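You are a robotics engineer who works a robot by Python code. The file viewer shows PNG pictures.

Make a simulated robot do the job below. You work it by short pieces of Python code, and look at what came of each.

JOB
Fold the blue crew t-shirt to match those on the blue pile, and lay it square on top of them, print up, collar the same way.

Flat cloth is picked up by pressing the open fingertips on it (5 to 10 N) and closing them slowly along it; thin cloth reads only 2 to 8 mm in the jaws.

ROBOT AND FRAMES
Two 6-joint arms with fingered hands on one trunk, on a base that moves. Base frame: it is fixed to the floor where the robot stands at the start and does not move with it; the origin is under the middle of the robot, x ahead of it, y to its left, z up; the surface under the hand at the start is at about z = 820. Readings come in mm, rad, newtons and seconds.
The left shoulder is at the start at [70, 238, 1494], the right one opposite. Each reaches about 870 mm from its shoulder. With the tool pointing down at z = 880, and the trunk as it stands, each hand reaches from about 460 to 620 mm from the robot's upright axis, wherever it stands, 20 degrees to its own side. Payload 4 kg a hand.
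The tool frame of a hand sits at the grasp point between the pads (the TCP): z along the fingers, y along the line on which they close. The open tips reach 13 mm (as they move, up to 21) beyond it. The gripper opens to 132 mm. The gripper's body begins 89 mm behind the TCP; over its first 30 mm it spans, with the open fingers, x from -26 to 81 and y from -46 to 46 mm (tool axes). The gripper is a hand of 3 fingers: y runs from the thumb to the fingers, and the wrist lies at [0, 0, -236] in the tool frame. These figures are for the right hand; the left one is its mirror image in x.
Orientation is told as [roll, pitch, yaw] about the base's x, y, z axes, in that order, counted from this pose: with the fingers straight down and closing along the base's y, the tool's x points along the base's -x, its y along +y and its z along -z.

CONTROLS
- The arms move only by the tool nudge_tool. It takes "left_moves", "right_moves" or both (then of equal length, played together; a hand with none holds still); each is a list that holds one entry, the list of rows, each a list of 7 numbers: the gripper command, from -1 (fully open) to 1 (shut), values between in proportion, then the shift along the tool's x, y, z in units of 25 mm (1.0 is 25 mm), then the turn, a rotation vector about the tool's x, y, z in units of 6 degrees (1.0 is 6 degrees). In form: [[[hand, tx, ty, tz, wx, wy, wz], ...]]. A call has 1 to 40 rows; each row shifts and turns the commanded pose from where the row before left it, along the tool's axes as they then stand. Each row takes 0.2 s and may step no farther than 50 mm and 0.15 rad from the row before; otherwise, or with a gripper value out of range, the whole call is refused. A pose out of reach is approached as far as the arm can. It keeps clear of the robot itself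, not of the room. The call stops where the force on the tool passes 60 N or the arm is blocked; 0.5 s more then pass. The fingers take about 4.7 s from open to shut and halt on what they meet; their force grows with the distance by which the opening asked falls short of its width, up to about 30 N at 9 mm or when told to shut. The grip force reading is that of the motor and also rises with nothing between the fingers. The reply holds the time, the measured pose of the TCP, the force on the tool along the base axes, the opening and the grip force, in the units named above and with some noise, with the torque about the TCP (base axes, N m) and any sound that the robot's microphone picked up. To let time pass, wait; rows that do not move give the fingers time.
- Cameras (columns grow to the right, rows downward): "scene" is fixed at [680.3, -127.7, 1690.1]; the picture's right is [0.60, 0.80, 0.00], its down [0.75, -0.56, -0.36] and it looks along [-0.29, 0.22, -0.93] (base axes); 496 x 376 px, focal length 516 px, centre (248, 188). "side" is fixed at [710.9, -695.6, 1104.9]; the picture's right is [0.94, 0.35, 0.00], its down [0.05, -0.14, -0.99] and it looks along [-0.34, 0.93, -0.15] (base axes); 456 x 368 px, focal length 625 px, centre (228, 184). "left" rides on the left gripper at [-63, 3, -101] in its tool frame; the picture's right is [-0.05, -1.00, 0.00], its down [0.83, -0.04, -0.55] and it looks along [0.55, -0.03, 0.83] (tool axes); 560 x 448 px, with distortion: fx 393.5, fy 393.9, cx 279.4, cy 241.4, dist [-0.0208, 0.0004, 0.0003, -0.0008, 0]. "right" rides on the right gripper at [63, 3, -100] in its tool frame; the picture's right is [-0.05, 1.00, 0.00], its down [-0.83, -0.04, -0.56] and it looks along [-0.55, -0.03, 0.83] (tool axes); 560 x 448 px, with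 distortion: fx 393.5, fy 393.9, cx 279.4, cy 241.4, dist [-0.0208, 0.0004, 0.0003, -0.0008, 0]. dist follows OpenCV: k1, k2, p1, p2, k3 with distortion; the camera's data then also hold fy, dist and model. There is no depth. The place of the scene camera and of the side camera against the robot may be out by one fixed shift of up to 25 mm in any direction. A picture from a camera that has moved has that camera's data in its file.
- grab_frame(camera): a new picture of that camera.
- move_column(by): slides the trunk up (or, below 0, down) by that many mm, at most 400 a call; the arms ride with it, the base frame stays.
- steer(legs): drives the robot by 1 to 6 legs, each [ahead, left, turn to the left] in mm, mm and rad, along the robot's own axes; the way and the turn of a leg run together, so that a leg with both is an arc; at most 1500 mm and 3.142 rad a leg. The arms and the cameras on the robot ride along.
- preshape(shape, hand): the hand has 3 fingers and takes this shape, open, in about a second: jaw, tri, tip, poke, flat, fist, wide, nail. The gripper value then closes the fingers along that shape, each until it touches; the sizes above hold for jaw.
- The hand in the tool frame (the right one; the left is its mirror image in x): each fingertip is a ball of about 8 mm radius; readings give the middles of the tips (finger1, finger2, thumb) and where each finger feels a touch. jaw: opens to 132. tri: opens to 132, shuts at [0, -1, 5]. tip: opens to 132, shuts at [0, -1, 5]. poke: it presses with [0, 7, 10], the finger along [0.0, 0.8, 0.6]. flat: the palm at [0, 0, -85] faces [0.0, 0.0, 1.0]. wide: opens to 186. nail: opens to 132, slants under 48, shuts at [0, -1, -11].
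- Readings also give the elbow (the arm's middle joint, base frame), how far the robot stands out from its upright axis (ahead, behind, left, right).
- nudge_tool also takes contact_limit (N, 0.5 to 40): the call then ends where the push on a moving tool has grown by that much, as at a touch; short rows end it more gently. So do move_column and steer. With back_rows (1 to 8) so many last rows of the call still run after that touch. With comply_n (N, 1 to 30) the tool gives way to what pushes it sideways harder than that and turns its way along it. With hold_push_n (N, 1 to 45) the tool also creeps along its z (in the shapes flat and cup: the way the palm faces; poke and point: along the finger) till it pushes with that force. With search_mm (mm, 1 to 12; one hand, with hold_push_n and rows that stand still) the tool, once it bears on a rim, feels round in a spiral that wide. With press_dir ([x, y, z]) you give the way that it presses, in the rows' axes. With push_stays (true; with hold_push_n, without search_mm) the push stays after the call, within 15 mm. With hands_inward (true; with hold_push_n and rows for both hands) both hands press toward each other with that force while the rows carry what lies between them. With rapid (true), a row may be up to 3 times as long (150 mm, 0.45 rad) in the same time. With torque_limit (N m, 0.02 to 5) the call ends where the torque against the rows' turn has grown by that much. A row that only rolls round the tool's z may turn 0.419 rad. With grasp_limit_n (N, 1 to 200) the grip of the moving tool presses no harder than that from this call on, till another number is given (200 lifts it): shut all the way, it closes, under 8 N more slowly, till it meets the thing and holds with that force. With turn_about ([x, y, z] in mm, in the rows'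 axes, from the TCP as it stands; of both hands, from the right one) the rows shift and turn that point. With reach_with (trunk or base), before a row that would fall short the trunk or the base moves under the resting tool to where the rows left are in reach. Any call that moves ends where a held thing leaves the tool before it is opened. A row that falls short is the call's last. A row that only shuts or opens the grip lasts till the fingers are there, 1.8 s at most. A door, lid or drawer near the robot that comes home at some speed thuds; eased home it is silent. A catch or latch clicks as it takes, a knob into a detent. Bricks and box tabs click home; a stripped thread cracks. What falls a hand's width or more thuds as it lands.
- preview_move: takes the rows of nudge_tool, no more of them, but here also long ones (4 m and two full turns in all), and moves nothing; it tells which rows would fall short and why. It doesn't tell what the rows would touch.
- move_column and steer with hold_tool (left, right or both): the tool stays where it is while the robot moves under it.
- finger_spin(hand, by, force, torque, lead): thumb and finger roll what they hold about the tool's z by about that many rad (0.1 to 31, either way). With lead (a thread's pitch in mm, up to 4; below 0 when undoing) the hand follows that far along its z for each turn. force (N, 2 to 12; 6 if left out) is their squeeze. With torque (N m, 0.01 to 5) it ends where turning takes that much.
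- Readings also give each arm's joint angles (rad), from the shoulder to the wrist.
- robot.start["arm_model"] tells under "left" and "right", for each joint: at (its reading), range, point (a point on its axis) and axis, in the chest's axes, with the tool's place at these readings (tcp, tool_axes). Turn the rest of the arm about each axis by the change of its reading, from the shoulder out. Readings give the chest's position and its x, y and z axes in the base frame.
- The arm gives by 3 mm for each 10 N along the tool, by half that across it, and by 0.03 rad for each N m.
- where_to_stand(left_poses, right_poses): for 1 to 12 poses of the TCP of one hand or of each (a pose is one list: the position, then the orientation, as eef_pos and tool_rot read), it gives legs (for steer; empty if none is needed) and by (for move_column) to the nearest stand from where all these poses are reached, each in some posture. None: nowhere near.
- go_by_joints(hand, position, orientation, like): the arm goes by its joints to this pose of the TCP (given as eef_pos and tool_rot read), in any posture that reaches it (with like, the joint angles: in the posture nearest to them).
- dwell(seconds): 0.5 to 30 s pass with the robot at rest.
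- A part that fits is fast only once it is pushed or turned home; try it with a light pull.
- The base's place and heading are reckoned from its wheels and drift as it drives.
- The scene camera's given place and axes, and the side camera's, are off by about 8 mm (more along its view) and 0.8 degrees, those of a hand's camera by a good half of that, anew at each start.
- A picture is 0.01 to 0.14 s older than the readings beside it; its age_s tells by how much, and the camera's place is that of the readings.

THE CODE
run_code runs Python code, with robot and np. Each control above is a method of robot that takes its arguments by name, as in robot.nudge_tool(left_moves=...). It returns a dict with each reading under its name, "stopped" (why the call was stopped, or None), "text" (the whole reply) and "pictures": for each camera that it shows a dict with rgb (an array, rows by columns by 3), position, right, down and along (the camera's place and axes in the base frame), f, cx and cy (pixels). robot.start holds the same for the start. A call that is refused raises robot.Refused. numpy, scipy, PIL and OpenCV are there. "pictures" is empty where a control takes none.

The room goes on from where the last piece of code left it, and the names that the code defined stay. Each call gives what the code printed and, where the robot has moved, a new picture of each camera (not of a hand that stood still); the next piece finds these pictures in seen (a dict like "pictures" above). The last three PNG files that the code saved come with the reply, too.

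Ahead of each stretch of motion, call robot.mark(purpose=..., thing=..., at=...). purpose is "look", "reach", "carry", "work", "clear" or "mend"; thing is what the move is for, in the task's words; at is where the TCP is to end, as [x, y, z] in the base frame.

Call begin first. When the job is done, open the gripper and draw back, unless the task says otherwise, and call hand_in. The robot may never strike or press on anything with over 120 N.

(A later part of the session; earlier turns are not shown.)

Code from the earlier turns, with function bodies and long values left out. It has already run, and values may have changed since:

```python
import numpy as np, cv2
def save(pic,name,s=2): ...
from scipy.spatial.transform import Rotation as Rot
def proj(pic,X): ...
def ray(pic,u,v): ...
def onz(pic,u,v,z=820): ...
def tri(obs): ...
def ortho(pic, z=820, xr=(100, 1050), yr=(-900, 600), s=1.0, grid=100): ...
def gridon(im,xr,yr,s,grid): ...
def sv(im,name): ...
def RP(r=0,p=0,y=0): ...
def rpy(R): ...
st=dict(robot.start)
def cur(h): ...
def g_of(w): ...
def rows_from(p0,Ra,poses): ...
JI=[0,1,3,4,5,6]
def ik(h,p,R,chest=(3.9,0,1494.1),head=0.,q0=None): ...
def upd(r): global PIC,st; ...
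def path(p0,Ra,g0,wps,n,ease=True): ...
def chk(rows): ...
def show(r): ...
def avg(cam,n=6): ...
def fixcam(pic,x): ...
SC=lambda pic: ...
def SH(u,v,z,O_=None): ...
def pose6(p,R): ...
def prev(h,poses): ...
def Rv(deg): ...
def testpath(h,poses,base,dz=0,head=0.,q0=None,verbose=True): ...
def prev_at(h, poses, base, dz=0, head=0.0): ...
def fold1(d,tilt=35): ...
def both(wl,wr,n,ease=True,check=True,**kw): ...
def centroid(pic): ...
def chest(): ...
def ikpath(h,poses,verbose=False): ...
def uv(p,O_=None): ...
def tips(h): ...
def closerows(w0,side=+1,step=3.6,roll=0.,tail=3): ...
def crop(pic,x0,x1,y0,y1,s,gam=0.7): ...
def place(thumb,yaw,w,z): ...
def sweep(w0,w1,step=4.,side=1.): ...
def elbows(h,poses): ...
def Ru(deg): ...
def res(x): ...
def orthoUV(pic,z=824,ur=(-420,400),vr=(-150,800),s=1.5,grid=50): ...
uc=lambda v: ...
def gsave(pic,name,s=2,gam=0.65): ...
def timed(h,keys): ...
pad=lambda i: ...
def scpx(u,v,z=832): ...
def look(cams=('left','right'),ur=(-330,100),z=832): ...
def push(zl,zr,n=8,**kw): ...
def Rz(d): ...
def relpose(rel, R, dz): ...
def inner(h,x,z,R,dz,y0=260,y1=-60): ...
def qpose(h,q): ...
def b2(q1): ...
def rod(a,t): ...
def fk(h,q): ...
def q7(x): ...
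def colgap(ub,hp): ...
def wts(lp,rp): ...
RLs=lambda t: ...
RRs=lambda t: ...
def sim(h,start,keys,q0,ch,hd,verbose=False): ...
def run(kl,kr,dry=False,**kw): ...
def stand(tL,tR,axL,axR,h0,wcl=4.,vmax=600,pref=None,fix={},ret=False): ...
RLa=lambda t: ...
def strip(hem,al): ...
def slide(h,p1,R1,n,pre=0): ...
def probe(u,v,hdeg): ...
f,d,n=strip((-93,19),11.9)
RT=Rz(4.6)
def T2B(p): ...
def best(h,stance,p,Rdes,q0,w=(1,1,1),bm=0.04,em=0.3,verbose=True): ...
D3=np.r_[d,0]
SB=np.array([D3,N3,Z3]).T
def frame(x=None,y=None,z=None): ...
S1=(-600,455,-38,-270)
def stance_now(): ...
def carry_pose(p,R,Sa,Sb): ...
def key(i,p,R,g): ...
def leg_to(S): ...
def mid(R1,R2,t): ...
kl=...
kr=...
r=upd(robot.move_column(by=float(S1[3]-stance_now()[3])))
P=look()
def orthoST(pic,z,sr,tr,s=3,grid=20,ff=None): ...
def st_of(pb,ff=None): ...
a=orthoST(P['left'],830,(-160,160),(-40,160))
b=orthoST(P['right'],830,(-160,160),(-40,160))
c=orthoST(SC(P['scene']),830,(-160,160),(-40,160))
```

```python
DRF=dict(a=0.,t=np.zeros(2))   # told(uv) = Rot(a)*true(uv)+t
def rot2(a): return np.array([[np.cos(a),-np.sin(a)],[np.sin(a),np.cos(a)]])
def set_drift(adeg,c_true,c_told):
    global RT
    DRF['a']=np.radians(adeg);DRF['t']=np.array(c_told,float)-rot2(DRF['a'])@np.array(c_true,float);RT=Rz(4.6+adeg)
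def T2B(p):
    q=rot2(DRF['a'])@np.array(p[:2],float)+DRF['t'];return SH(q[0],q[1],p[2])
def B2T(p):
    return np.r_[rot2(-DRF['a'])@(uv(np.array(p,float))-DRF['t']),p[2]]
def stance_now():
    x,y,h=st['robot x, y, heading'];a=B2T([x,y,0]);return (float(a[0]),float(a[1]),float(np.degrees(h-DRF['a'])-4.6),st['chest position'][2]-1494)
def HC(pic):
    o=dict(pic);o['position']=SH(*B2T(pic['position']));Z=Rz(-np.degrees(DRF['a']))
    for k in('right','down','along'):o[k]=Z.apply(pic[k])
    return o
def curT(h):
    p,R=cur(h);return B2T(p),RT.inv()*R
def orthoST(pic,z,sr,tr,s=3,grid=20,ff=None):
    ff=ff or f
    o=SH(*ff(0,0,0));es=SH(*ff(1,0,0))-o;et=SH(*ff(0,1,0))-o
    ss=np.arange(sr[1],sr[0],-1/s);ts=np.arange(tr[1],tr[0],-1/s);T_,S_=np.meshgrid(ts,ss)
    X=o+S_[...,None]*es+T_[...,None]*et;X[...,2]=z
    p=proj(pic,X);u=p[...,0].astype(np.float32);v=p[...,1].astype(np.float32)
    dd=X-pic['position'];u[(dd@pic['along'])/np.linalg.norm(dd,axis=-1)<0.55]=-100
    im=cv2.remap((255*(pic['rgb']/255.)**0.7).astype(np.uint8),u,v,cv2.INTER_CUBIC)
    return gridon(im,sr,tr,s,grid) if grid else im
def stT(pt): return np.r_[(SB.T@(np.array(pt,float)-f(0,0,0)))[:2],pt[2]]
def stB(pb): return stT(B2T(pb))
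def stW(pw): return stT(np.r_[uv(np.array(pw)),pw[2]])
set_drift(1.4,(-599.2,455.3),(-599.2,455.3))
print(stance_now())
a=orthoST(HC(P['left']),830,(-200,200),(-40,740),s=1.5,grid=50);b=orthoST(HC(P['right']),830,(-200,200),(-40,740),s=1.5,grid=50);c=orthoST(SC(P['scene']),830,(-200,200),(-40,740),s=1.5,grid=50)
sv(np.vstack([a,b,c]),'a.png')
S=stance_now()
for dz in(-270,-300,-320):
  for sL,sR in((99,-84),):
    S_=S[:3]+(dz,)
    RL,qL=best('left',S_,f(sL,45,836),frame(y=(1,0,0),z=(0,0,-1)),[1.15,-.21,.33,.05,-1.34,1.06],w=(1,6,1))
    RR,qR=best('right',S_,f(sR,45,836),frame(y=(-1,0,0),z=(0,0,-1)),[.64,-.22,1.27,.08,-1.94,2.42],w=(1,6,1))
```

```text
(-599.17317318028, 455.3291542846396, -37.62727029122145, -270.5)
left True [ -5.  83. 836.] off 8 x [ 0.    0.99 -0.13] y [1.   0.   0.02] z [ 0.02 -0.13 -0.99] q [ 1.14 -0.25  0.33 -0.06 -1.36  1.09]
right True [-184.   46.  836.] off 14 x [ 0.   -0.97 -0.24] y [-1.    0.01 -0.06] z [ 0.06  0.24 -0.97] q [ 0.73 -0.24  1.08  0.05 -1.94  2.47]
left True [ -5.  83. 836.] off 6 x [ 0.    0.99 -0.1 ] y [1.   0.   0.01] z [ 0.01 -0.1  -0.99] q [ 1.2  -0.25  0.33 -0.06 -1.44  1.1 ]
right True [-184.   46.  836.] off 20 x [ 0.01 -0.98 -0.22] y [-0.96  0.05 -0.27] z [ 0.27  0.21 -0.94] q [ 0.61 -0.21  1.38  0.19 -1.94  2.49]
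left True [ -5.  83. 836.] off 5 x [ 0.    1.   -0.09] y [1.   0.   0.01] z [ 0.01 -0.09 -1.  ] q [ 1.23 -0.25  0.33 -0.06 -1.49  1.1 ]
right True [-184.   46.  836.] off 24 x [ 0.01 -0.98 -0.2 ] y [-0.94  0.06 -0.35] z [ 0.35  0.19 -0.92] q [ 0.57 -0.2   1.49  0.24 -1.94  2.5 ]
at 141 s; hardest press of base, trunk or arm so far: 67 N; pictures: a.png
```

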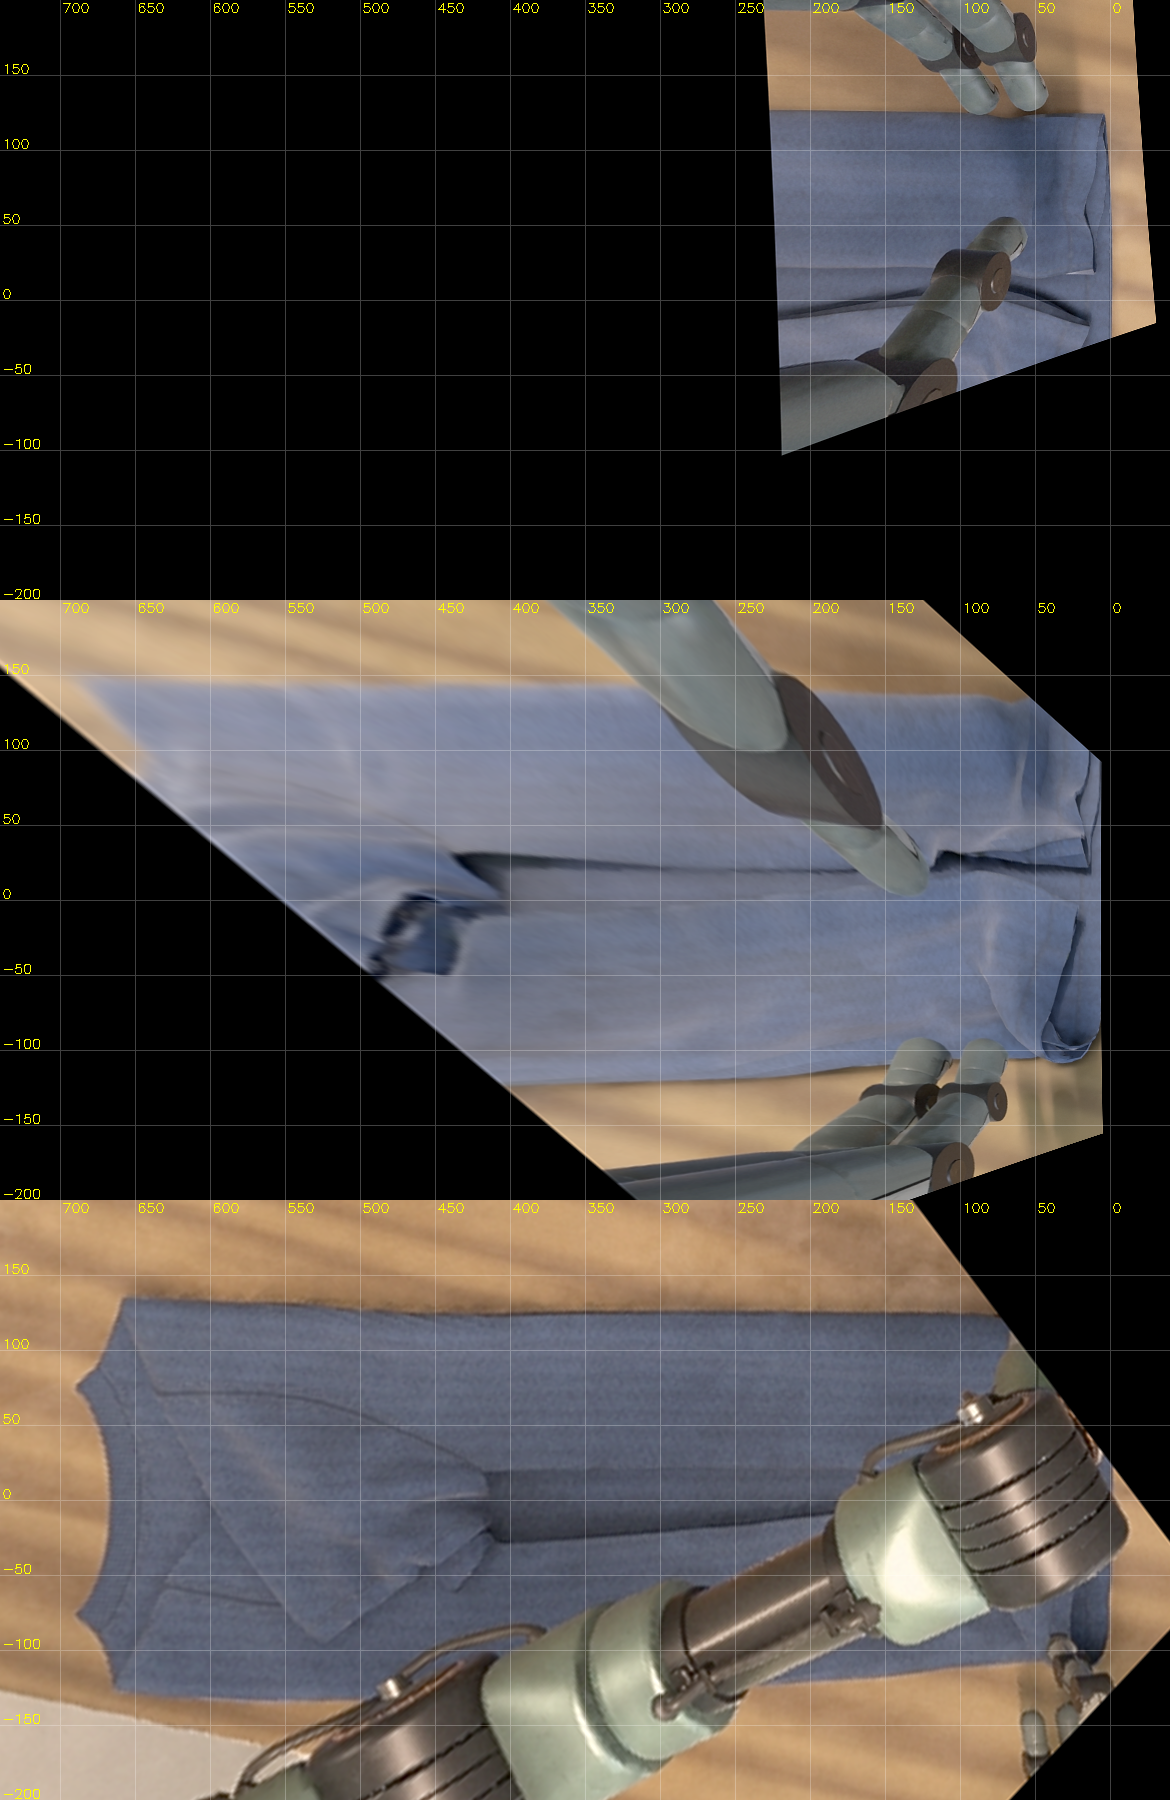

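```python
for dz in(-270,-260,-250):
    S_=S[:3]+(dz,)
    print(dz)
    RL,qL=best('left',S_,f(101,45,836),frame(y=(1,0,0),z=(0,0,-1)),[1.15,-.21,.33,.05,-1.34,1.06],w=(1,30,1),em=0.25)
    RR,qR=best('right',S_,f(-84,45,836),frame(y=(-1,0,0),z=(0,0,-1)),[.64,-.22,1.27,.08,-1.94,2.42],w=(1,30,1),bm=0.02)
print('lifted poses')
S_=S
for t,z,a in((50,880,20),(60,930,45),(80,980,75),(90,1000,90),(120,1000,100)):
    ca,sa=np.cos(np.radians(a)),np.sin(np.radians(a))
    RL,qL=best('left',S_,f(101,t,z),frame(y=(1,0,0),z=(0,-sa,-ca)),qL,w=(1,1,1))
    RR,qR=best('right',S_,f(-90,t,z),frame(x=(0,-ca,sa),z=(1,0,0)) if a>60 else frame(x=(0,-ca,sa),z=(sa,-sa*ca,-ca*ca)),qR,w=(4,.3,.3))
```

```text
-270
left True [ -3.  84. 836.] off 8 x [ 0.    0.99 -0.14] y [1. 0. 0.] z [ 0.   -0.14 -0.99] q [ 1.17 -0.24  0.28 -0.03 -1.34  1.08]
right True [-184.   46.  836.] off 12 x [ 0.   -0.98 -0.21] y [-1.    0.01 -0.04] z [ 0.04  0.21 -0.98] q [ 0.73 -0.26  1.08 -0.01 -1.94  2.47]
-260
left True [ -3.  84. 836.] off 9 x [ 0.    0.99 -0.15] y [1.   0.   0.01] z [ 0.01 -0.15 -0.99] q [ 1.15 -0.23  0.28 -0.02 -1.31  1.08]
right True [-184.   46.  836.] off 12 x [-0.   -0.98 -0.2 ] y [-1. -0.  0.] z [-0.    0.2  -0.98] q [ 0.75 -0.27  1.01 -0.04 -1.92  2.47]
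-250
left True [ -3.  84. 836.] off 10 x [ 0.    0.99 -0.17] y [1.   0.   0.01] z [ 0.01 -0.17 -0.99] q [ 1.14 -0.23  0.28 -0.02 -1.28  1.07]
right True [-184.   46.  836.] off 12 x [-0.   -0.98 -0.2 ] y [-1. -0.  0.] z [-0.    0.2  -0.98] q [ 0.75 -0.27  0.99 -0.04 -1.89  2.46]
lifted poses
left True [ -4.  89. 880.] off 0 x [-0.    0.94 -0.34] y [ 1.  0. -0.] z [ 0.   -0.34 -0.94] q [ 0.85 -0.22  1.01  0.04 -1.57  1.01]
right True [-191.   49.  880.] off 38 x [ 0.07 -0.95  0.29] y [-0.53 -0.29 -0.8 ] z [ 0.84 -0.1  -0.53] q [ 0.06 -0.11  1.91  0.58 -1.22  2.02]
left True [ -7.  99. 930.] off 0 x [ 0.    0.71 -0.71] y [ 1. -0.  0.] z [ 0.   -0.71 -0.71] q [ 0.57 -0.13  1.49  0.35 -1.43  0.97]
right True [-193.   59.  930.] off 27 x [ 0.12 -0.73  0.67] y [-0.32 -0.67 -0.67] z [ 0.94 -0.14 -0.31] q [-0.03 -0.11  2.01  0.74 -1.05  1.53]
left True [-11. 118. 980.] off 0 x [ 0.    0.26 -0.97] y [ 1. -0. -0.] z [ 0.   -0.97 -0.26] q [ 0.32  0.01  1.7   0.85 -0.99  0.8 ]
right True [-198.   79.  980.] off 13 x [ 0.18 -0.28  0.94] y [-0.13 -0.96 -0.26] z [ 0.97 -0.08 -0.21] q [-0.03 -0.11  2.1   0.85 -1.08  0.99]
left True [ -13.  128. 1000.] off 0 x [-0. -0. -1.] y [ 1. -0. -0.] z [-0. -1.  0.] q [ 0.24  0.05  1.67  1.23 -0.77  0.51]
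right True [-200.   89. 1000.] off 9 x [ 0.16 -0.01  0.99] y [-0.04 -1.    0.  ] z [ 0.99 -0.04 -0.16] q [-0.03 -0.11  2.12  0.91 -1.09  0.71]
left True [ -19.  157. 1000.] off 0 x [ 0.   -0.17 -0.98] y [1. 0. 0.] z [ 0.   -0.98  0.17] q [ 0.16  0.1   1.65  1.66 -0.69  0.16]
right True [-206.  118. 1000.] off 10 x [0.13 0.19 0.97] y [ 0.11 -0.98  0.17] z [ 0.98  0.08 -0.15] q [-0.03 -0.11  2.12  1.01 -1.19  0.47]
at 141 s; hardest press of base, trunk or arm so far: 67 N; pictures: none, as the robot has not moved
```

```python
pLg=f(102,45,836);pRg=f(-86,45,836)
RLg=frame(y=(1,0,0),z=(0,-.15,-1));RRg=frame(y=(-1,0,-0.01),z=(0,.245,-1))
c_,hd=chest()
for h,p,R in(('left',pLg,RLg),('right',pRg,RRg)):
    q,e,m=ik(h,T2B(p),RT*R,c_,hd,st[h+'_joint angles']);print(h,q.round(2),round(e,1),round(m,3),round(q[1]-b2(q[0]),3))
def back(p,R,dd): return p-R.apply([0,0,dd])
kl=[key(4,back(pLg,RLg,28),RLg,g_of(50)),key(7,back(pLg,RLg,7),RLg,g_of(50))]
kr=[key(4,back(pRg,RRg,28)+[-2,0,0],RRg,g_of(54)),key(7,back(pRg,RRg,7),RRg,g_of(54))]
run(kl+[key(9,back(pLg,RLg,-6),RLg,g_of(50))],kr+[key(9,back(pRg,RRg,-6),RRg,g_of(54))],dry=True)
```

```text
left [ 1.14 -0.23  0.    0.36 -0.03 -1.37  1.07] 0.0 0.17 0.135
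right [ 0.77 -0.25  0.    1.02  0.01 -1.95  2.47] 0.0 0.053 0.037
left err 0.0 limit margin 0.16 @ 1 body margin 0.1 @ 1 elbow z 1084.0
right err 3.1 limit margin 0.0 @ 3 body margin 0.03 @ 9 elbow z 978.0
right hand would fall short: row 3 (row 3: joint 5 at its end (1 is at the shoulder); short by 3.0 mm and 0.052 rad; another posture of the arm reaches the last pose; with reach_with the robot looks for a place from which the rows are in reach)
left fingertips at the last pose, as now bent (base frame): [[599.0, -281.0, 826.0], [591.0, -259.0, 823.0], [537.0, -288.0, 825.0]]
right fingertips at the last pose, as now bent (base frame): [[362.0, -353.0, 822.0], [353.0, -331.0, 828.0], [416.0, -323.0, 826.0]]
at 141 s; hardest press of base, trunk or arm so far: 67 N; pictures: scene, side
```

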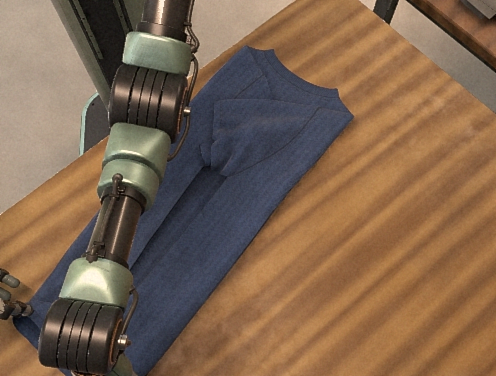

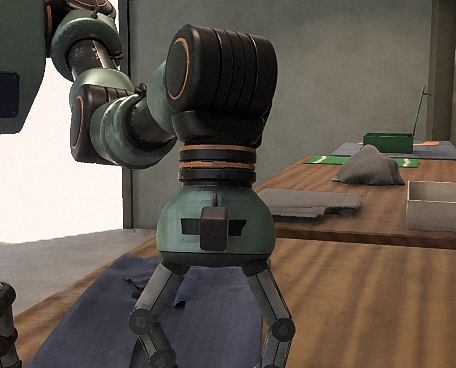

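```python
pR0,RR0=curT('right')
kr=[key(4,f(-88,43,863),mid(RR0,RRg,0.55),g_of(54)),key(7,back(pRg,RRg,6),mid(RR0,RRg,0.97),g_of(54))]
kl=[key(4,back(pLg,RLg,28),RLg,g_of(50)),key(7,back(pLg,RLg,7),RLg,g_of(50))]
run(kl+[key(9,back(pLg,RLg,-6),RLg,g_of(50))],kr+[key(9,back(pRg,RRg,-6),RRg,g_of(54))],dry=True)
robot.mark(purpose='reach',thing='hem corners of the blue t-shirt',at=[float(a) for a in T2B(pLg)])
run(kl,kr)
for h in('left','right'):print(h,[stB(x).round(1) for x in tips(h)])
P=look()
```

```text
left err 0.0 limit margin 0.16 @ 1 body margin 0.1 @ 1 elbow z 1084.0
right err 0.0 limit margin 0.03 @ 5 body margin 0.03 @ 9 elbow z 971.0
left err 0.0 limit margin 0.16 @ 1 body margin 0.1 @ 1 elbow z 1084.0
right err 0.0 limit margin 0.03 @ 5 body margin 0.04 @ 5 elbow z 971.0
stopped: None t 143.5
left [566.5, -276.6, 841.5] [  0.   -8.6 -71.8] F [0.0, 0.1, 0.4] w 50.4 gf 0.1
right [388.0, -336.7, 840.9] [ -0.6 -13.7 108. ] F [0.1, 0.2, 0.2] w 53.5 gf 0.0
left [array([136. ,  32.8, 838.1]), array([136. ,  56.7, 834.4]), array([ 68.7,  45.2, 837.1])]
right [array([-120.1,   32.9,  832.1]), array([-121.2,   55.7,  837.5]), array([-49.3,  43.9, 837.1])]
at 144 s; hardest press of base, trunk or arm so far: 67 N; pictures: scene, right, left, side, a.png, b.png, c.png
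```

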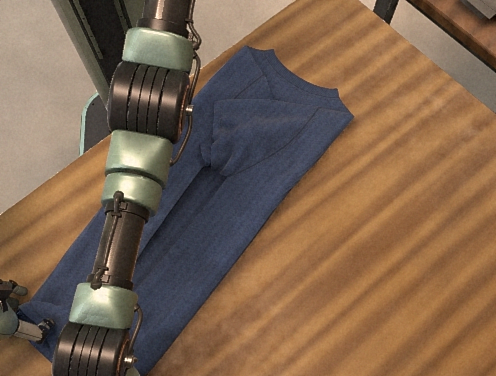

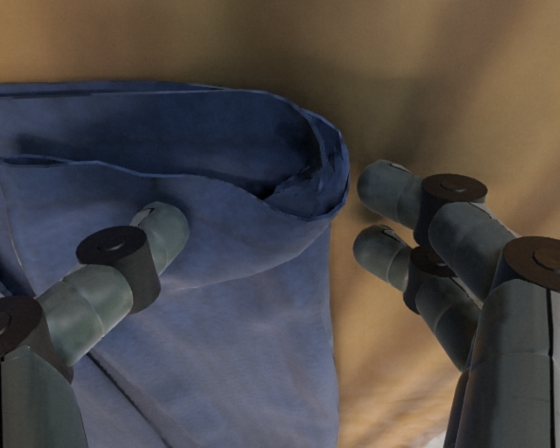

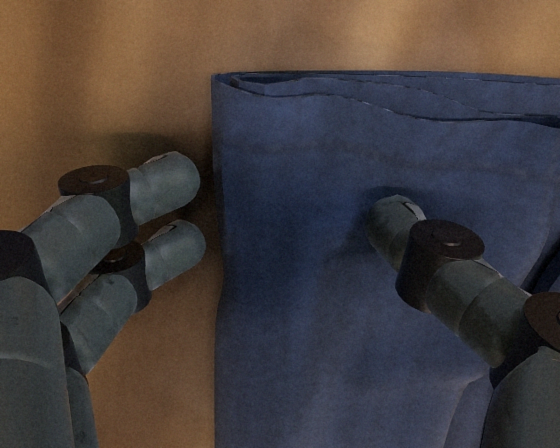

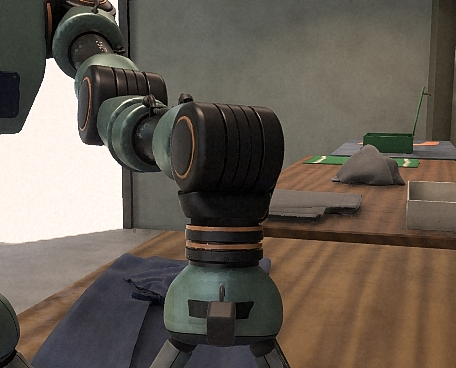

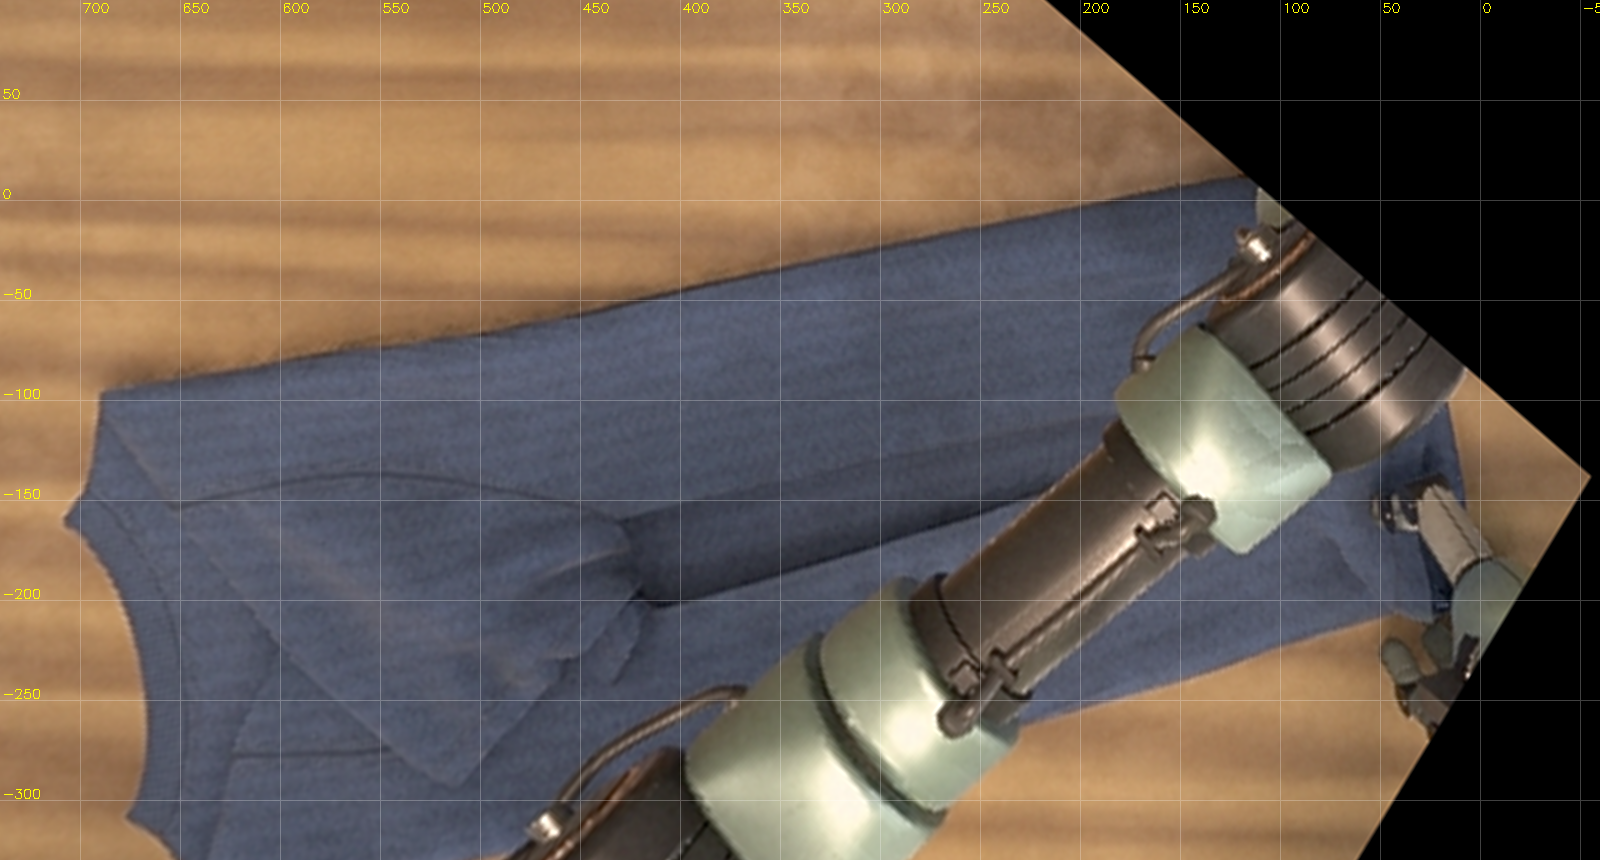

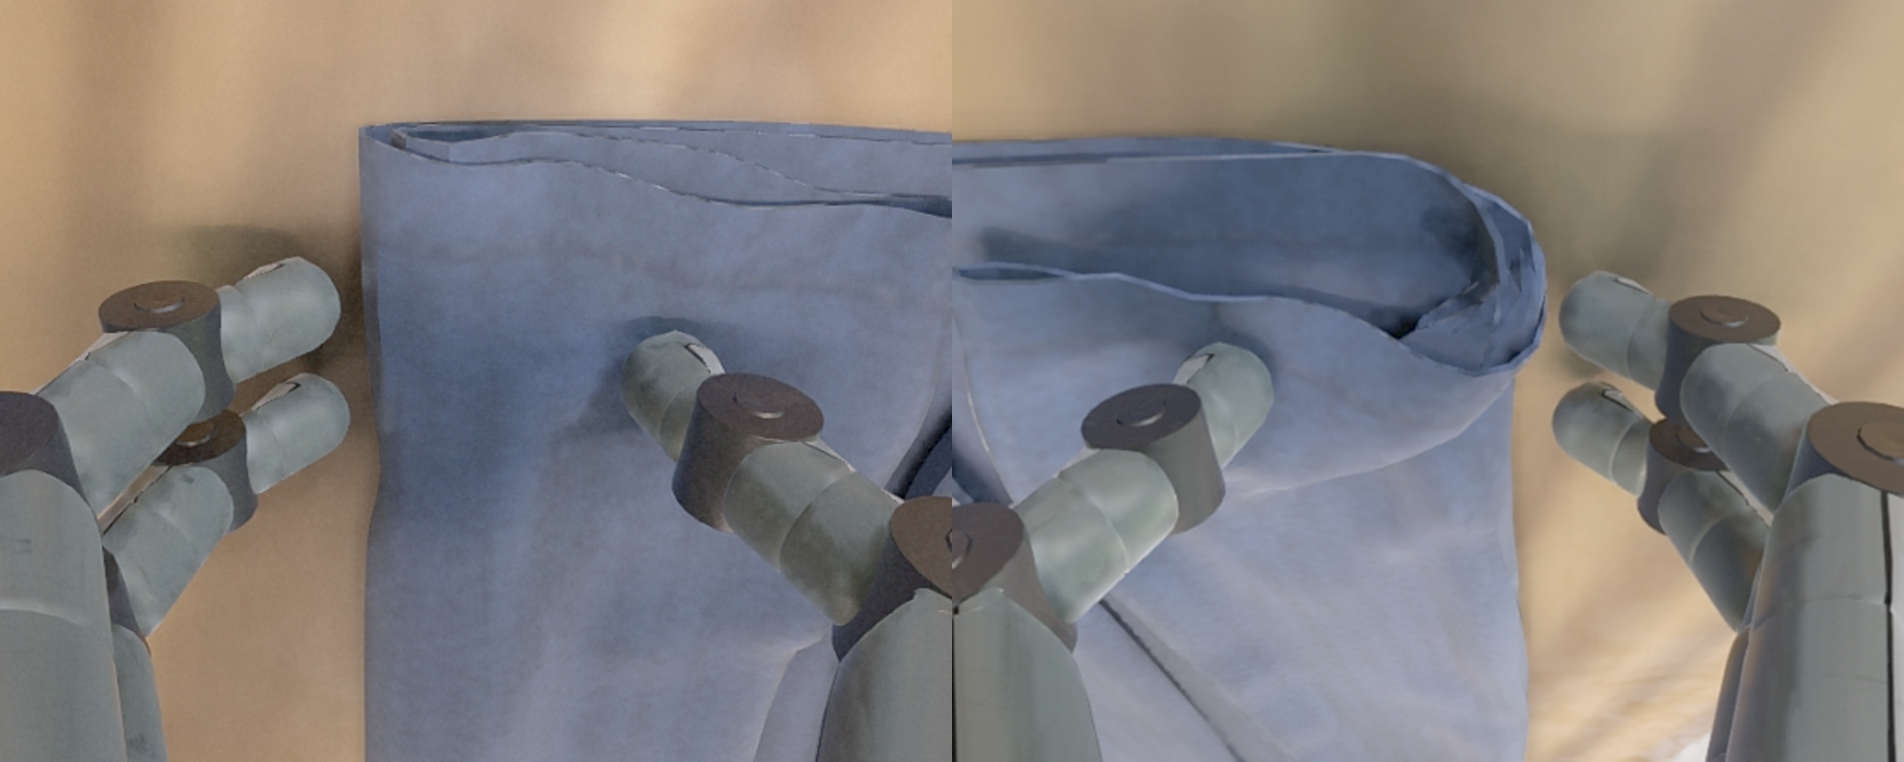

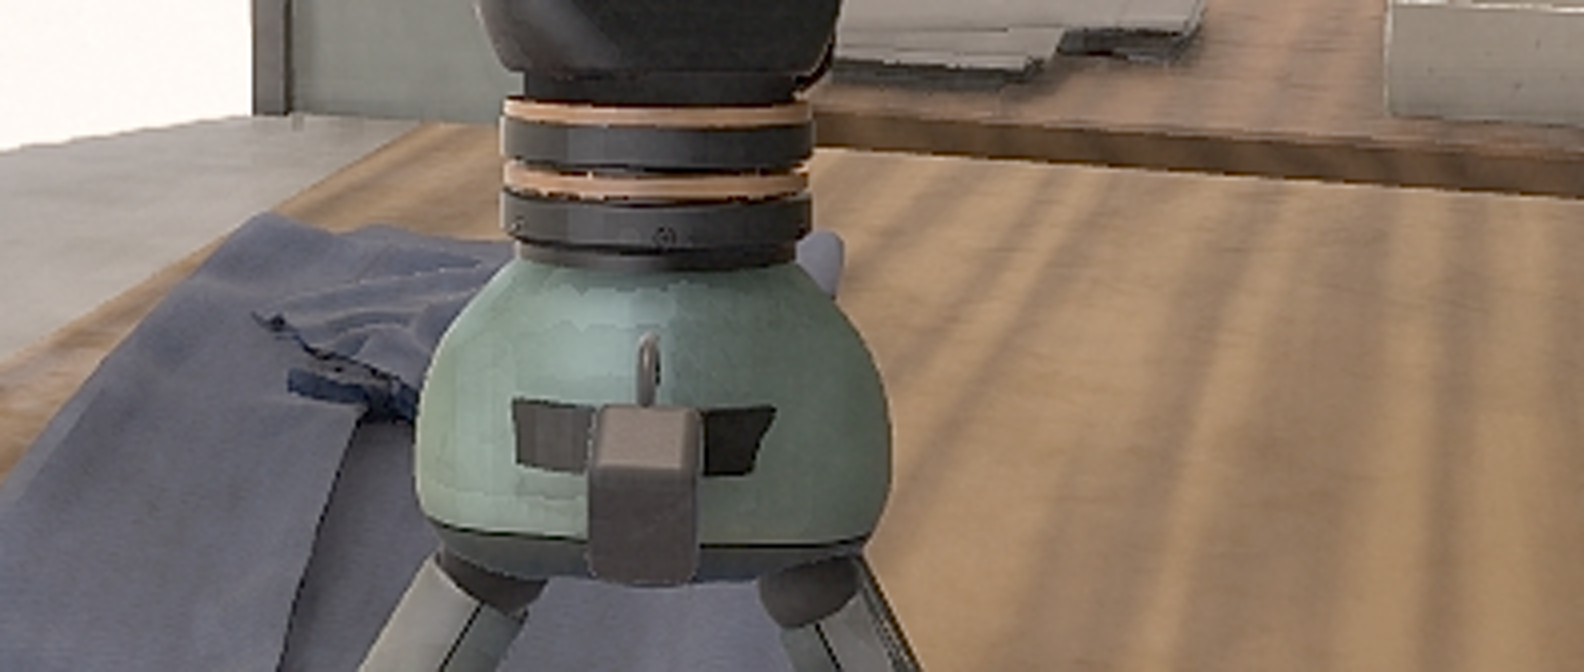

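```python
robot.mark(purpose='work',thing='pinch the hem corners of the blue t-shirt',at=[float(a) for a in T2B(pLg)])
def closing(w0,n,pre=5,post=2):
    return [[g_of(w0),0,0,0,0,0,0]]*pre+[[g_of(w),0,0,0,0,0,0] for w in np.linspace(w0,0,n+1)[1:]]+[[1,0,0,0,0,0,0]]*post
r=push(closing(50,13),closing(54,13),n=5.5)
for h in('left','right'):print(h,[stB(x).round(1) for x in tips(h)],st[h+'_joint angles'])
P=look()
```

```text
stopped: None t 151.5
left [566.9, -278.6, 834.1] [  0.1  -8.8 -71.9] F [0.0, 0.8, 5.6] w 8.4 gf 29.8
right [387.0, -334.6, 834.5] [ -0.7 -13.6 108. ] F [-0.3, -0.2, 6.2] w 9.4 gf 29.6
torque [-0.02, 0.02, -0.02] [-0.04, 0.02, -0.01]
left_touch: [-, [16.5, 4.0, 11.2], -]
right_touch: [[16.2, 3.7, 10.8], -, -]
left [array([109.2,  31.2, 832.4]), array([108.9,  55.3, 830. ]), array([ 96.4,  44.1, 833.7])] [1.107, -0.236, 0.0, 0.415, -0.033, -1.395, 1.075]
right [array([-93.1,  35.1, 829.5]), array([-95.2,  58.7, 833.9]), array([-78.4,  45.6, 833.8])] [0.749, -0.257, 0.0, 1.058, 0.005, -1.96, 2.468]
at 152 s; hardest press of base, trunk or arm so far: 67 N; pictures: scene, right, left, side, a.png, b.png, c.png
```

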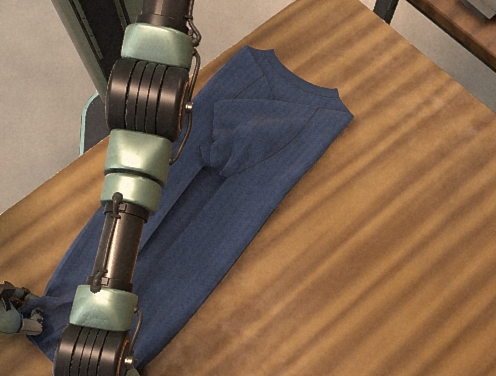

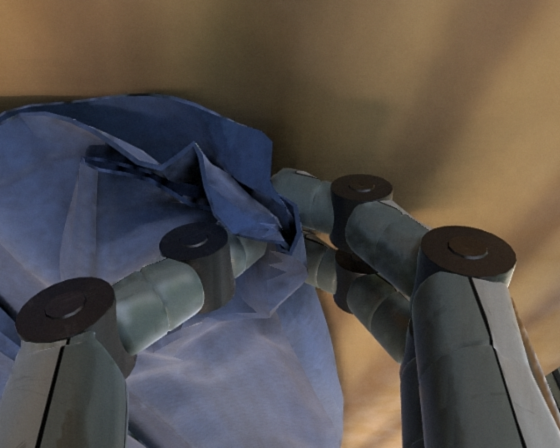

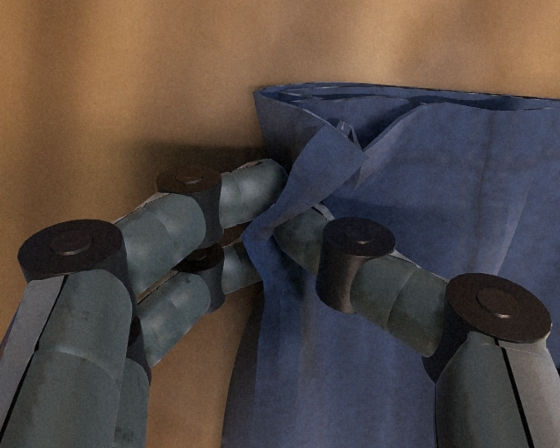

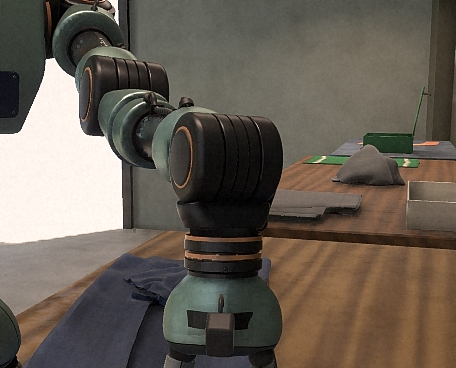

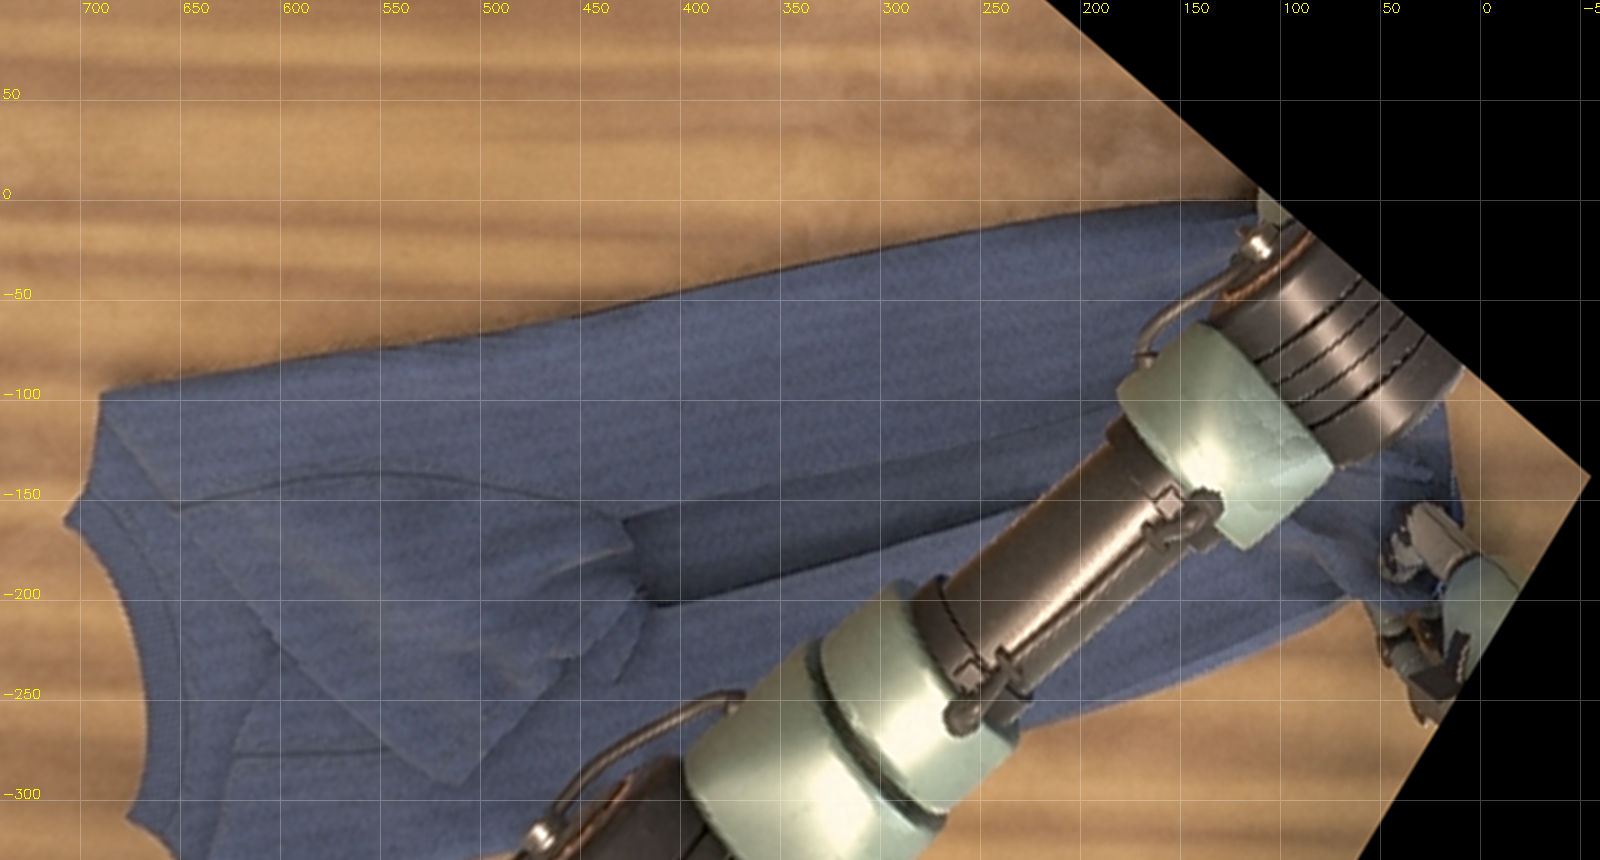

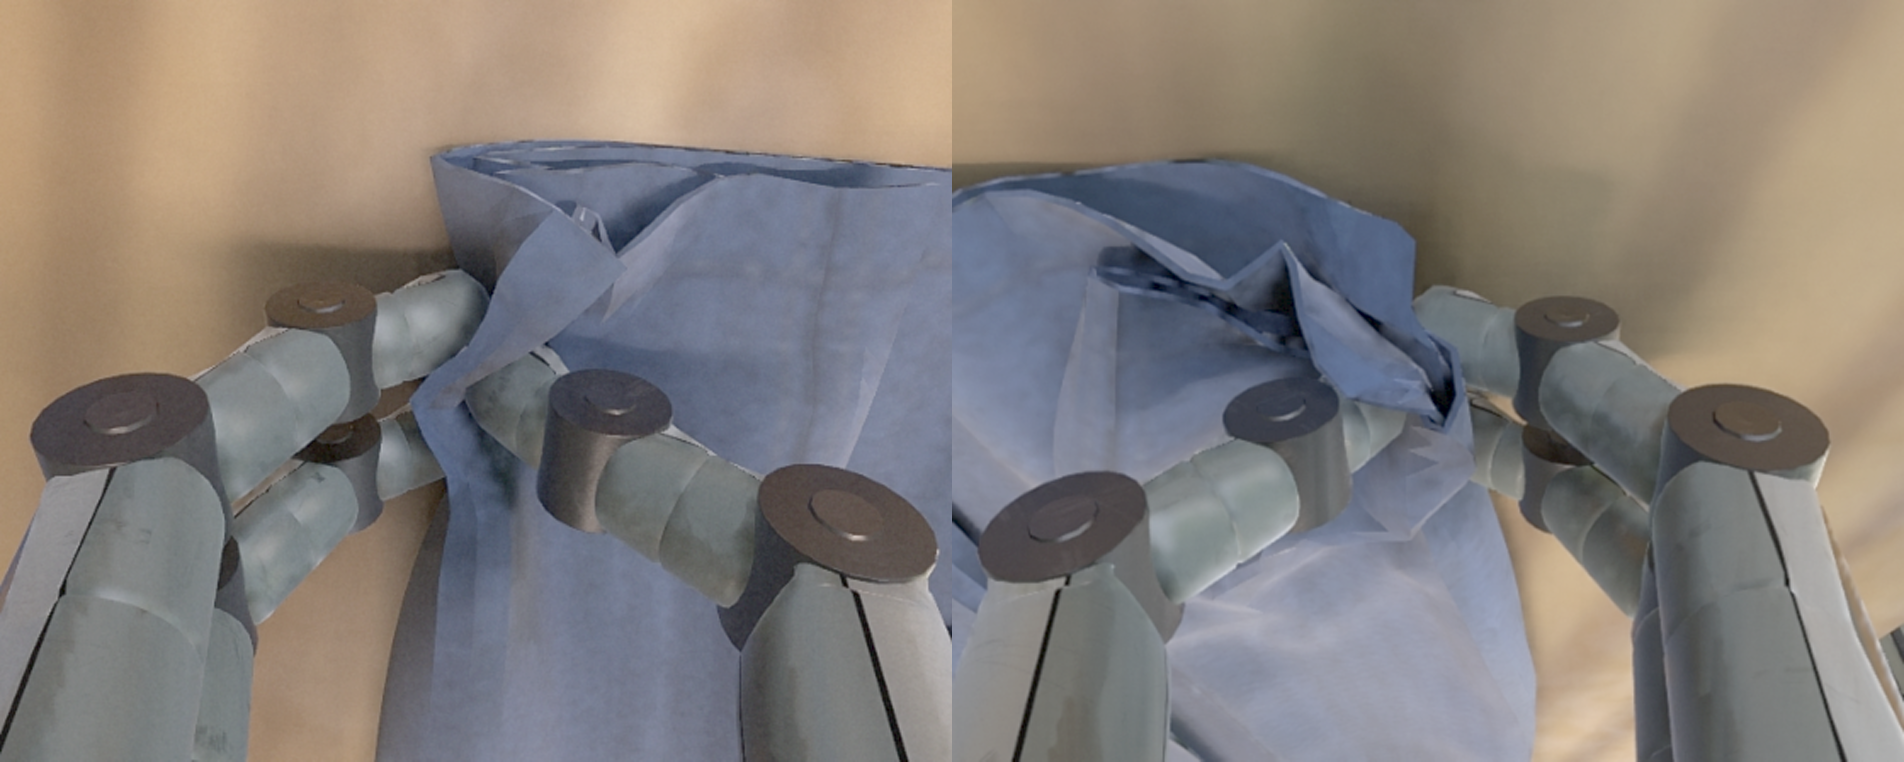

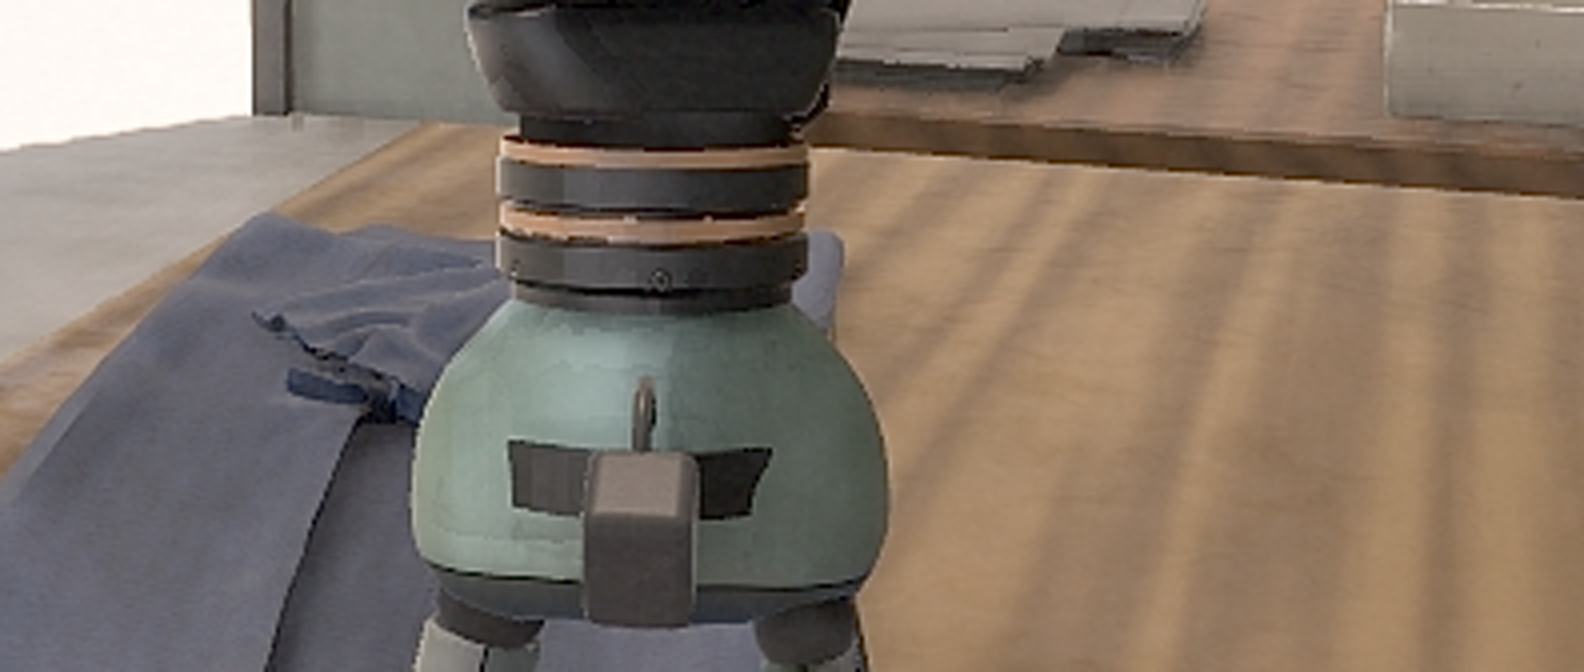

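```python
S=stance_now();print(S)
qL=np.array(st['left_joint angles'])[JI];qR=np.array(st['right_joint angles'])[JI]
def RLf(a,yaw=0):
    ca,sa=np.cos(np.radians(a)),np.sin(np.radians(a))
    return Rz(yaw)*frame(y=(1,0,0),z=(0,-sa,-ca))
def RRf(a,b):
    # a: flip about d, b: tilt of the fingers from straight down toward +d
    R=frame(y=(-np.cos(np.radians(b)),0,-np.sin(np.radians(b))),z=(np.sin(np.radians(b)),0,-np.cos(np.radians(b))))
    return Rot.from_rotvec(-D3*np.radians(a))*R
print(D3,(SB.T@RRf(90,90).as_matrix()).round(2))
plan=[(3,52,858,18,-2,22,-87),(7,68,892,42,25,50,-89),(11,88,925,66,58,72,-91),(15,108,950,88,88,84,-92)]
kl=[];kr=[]
for i,t,z,aL,aR,bR,sR in plan:
    RL,qL=best('left',S,f(103,t,z),RLf(aL),qL)
    RR,qR=best('right',S,f(sR,t,z),RRf(aR,bR),qR,w=(1,1,1),bm=0.05)
    kl.append(key(i,f(103,t,z),RL,1));kr.append(key(i,f(sR,t,z),RR,1))
run(kl,kr,dry=True)
print('end')
for t,z,aL,aR in((135,915,90,115),(160,890,88,140),(185,890,88,150)):
    RL,qL=best('left',S,f(103,t,z),RLf(aL,-15),qL)
    RR,qR=best('right',S,f(-92,t,z),RRf(aR,85),qR,bm=0.05)
    print(fk('right',q7(qR))[2][3][2]+1494+S[3],fk('left',q7(qL))[2][3][2]+1494+S[3])
```

```text
(-599.17317318028, 455.3291542846396, -37.62727029122145, -270.5)
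[0.97850899 0.20620419 0.        ] [[ 0. -0.  1.]
 [-0. -1.  0.]
 [ 1. -0. -0.]]
left True [ -3.  91. 858.] off 0 x [ 0.    0.95 -0.31] y [ 1. -0. -0.] z [-0.   -0.31 -0.95] q [ 0.86 -0.22  0.92  0.02 -1.53  1.01]
right True [-189.   52.  858.] off 11 x [ 0.07 -0.98 -0.2 ] y [-0.91  0.02 -0.42] z [ 0.41  0.21 -0.88] q [ 0.49 -0.17  1.51  0.33 -1.85  2.43]
left True [ -6. 107. 892.] off 0 x [-0.    0.74 -0.67] y [ 1.  0. -0.] z [ 0.   -0.67 -0.74] q [ 0.54 -0.13  1.44  0.33 -1.4   0.94]
right True [-194.   67.  892.] off 16 x [ 0.16 -0.93  0.32] y [-0.47 -0.36 -0.81] z [ 0.87 -0.02 -0.49] q [ 0.06 -0.1   1.93  0.67 -1.26  1.93]
left True [-10. 126. 925.] off 0 x [ 0.    0.41 -0.91] y [1. 0. 0.] z [ 0.   -0.91 -0.41] q [ 0.32  0.    1.64  0.75 -1.06  0.81]
right True [-200.   86.  925.] off 18 x [ 0.29 -0.57  0.77] y [-0.21 -0.82 -0.53] z [ 0.93 -0.01 -0.36] q [-0.01 -0.1   2.01  0.8  -1.19  1.29]
left True [-14. 146. 950.] off 0 x [-0.    0.03 -1.  ] y [ 1. -0. -0.] z [-0.   -1.   -0.03] q [ 0.18  0.08  1.62  1.34 -0.75  0.38]
right True [-205.  106.  950.] off 20 x [ 0.31 -0.04  0.95] y [ 0.05 -1.   -0.06] z [ 0.95  0.07 -0.31] q [-0.01 -0.1   2.06  0.88 -1.24  0.73]
left err 0.0 limit margin 0.17 @ 1 body margin 0.09 @ 5 elbow z 915.0
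right err 0.0 limit margin 0.07 @ 1 body margin 0.01 @ 5 elbow z 905.0
Traceback (most recent call last):
  File "code85", line 17, in <module>
    run(kl,kr,dry=True)
    ~~~^^^^^^^^^^^^^^^^
  File "code56", line 18, in run
    assert c[0]<50 and c[1]<0.15,(h,c)
           ^^^^^^^^^^^^^^^^^^^^^
AssertionError: ('right', (np.float64(10.0), np.float64(0.197)))
at 152 s; hardest press of base, trunk or arm so far: 67 N; pictures: none, as the robot has not moved
```

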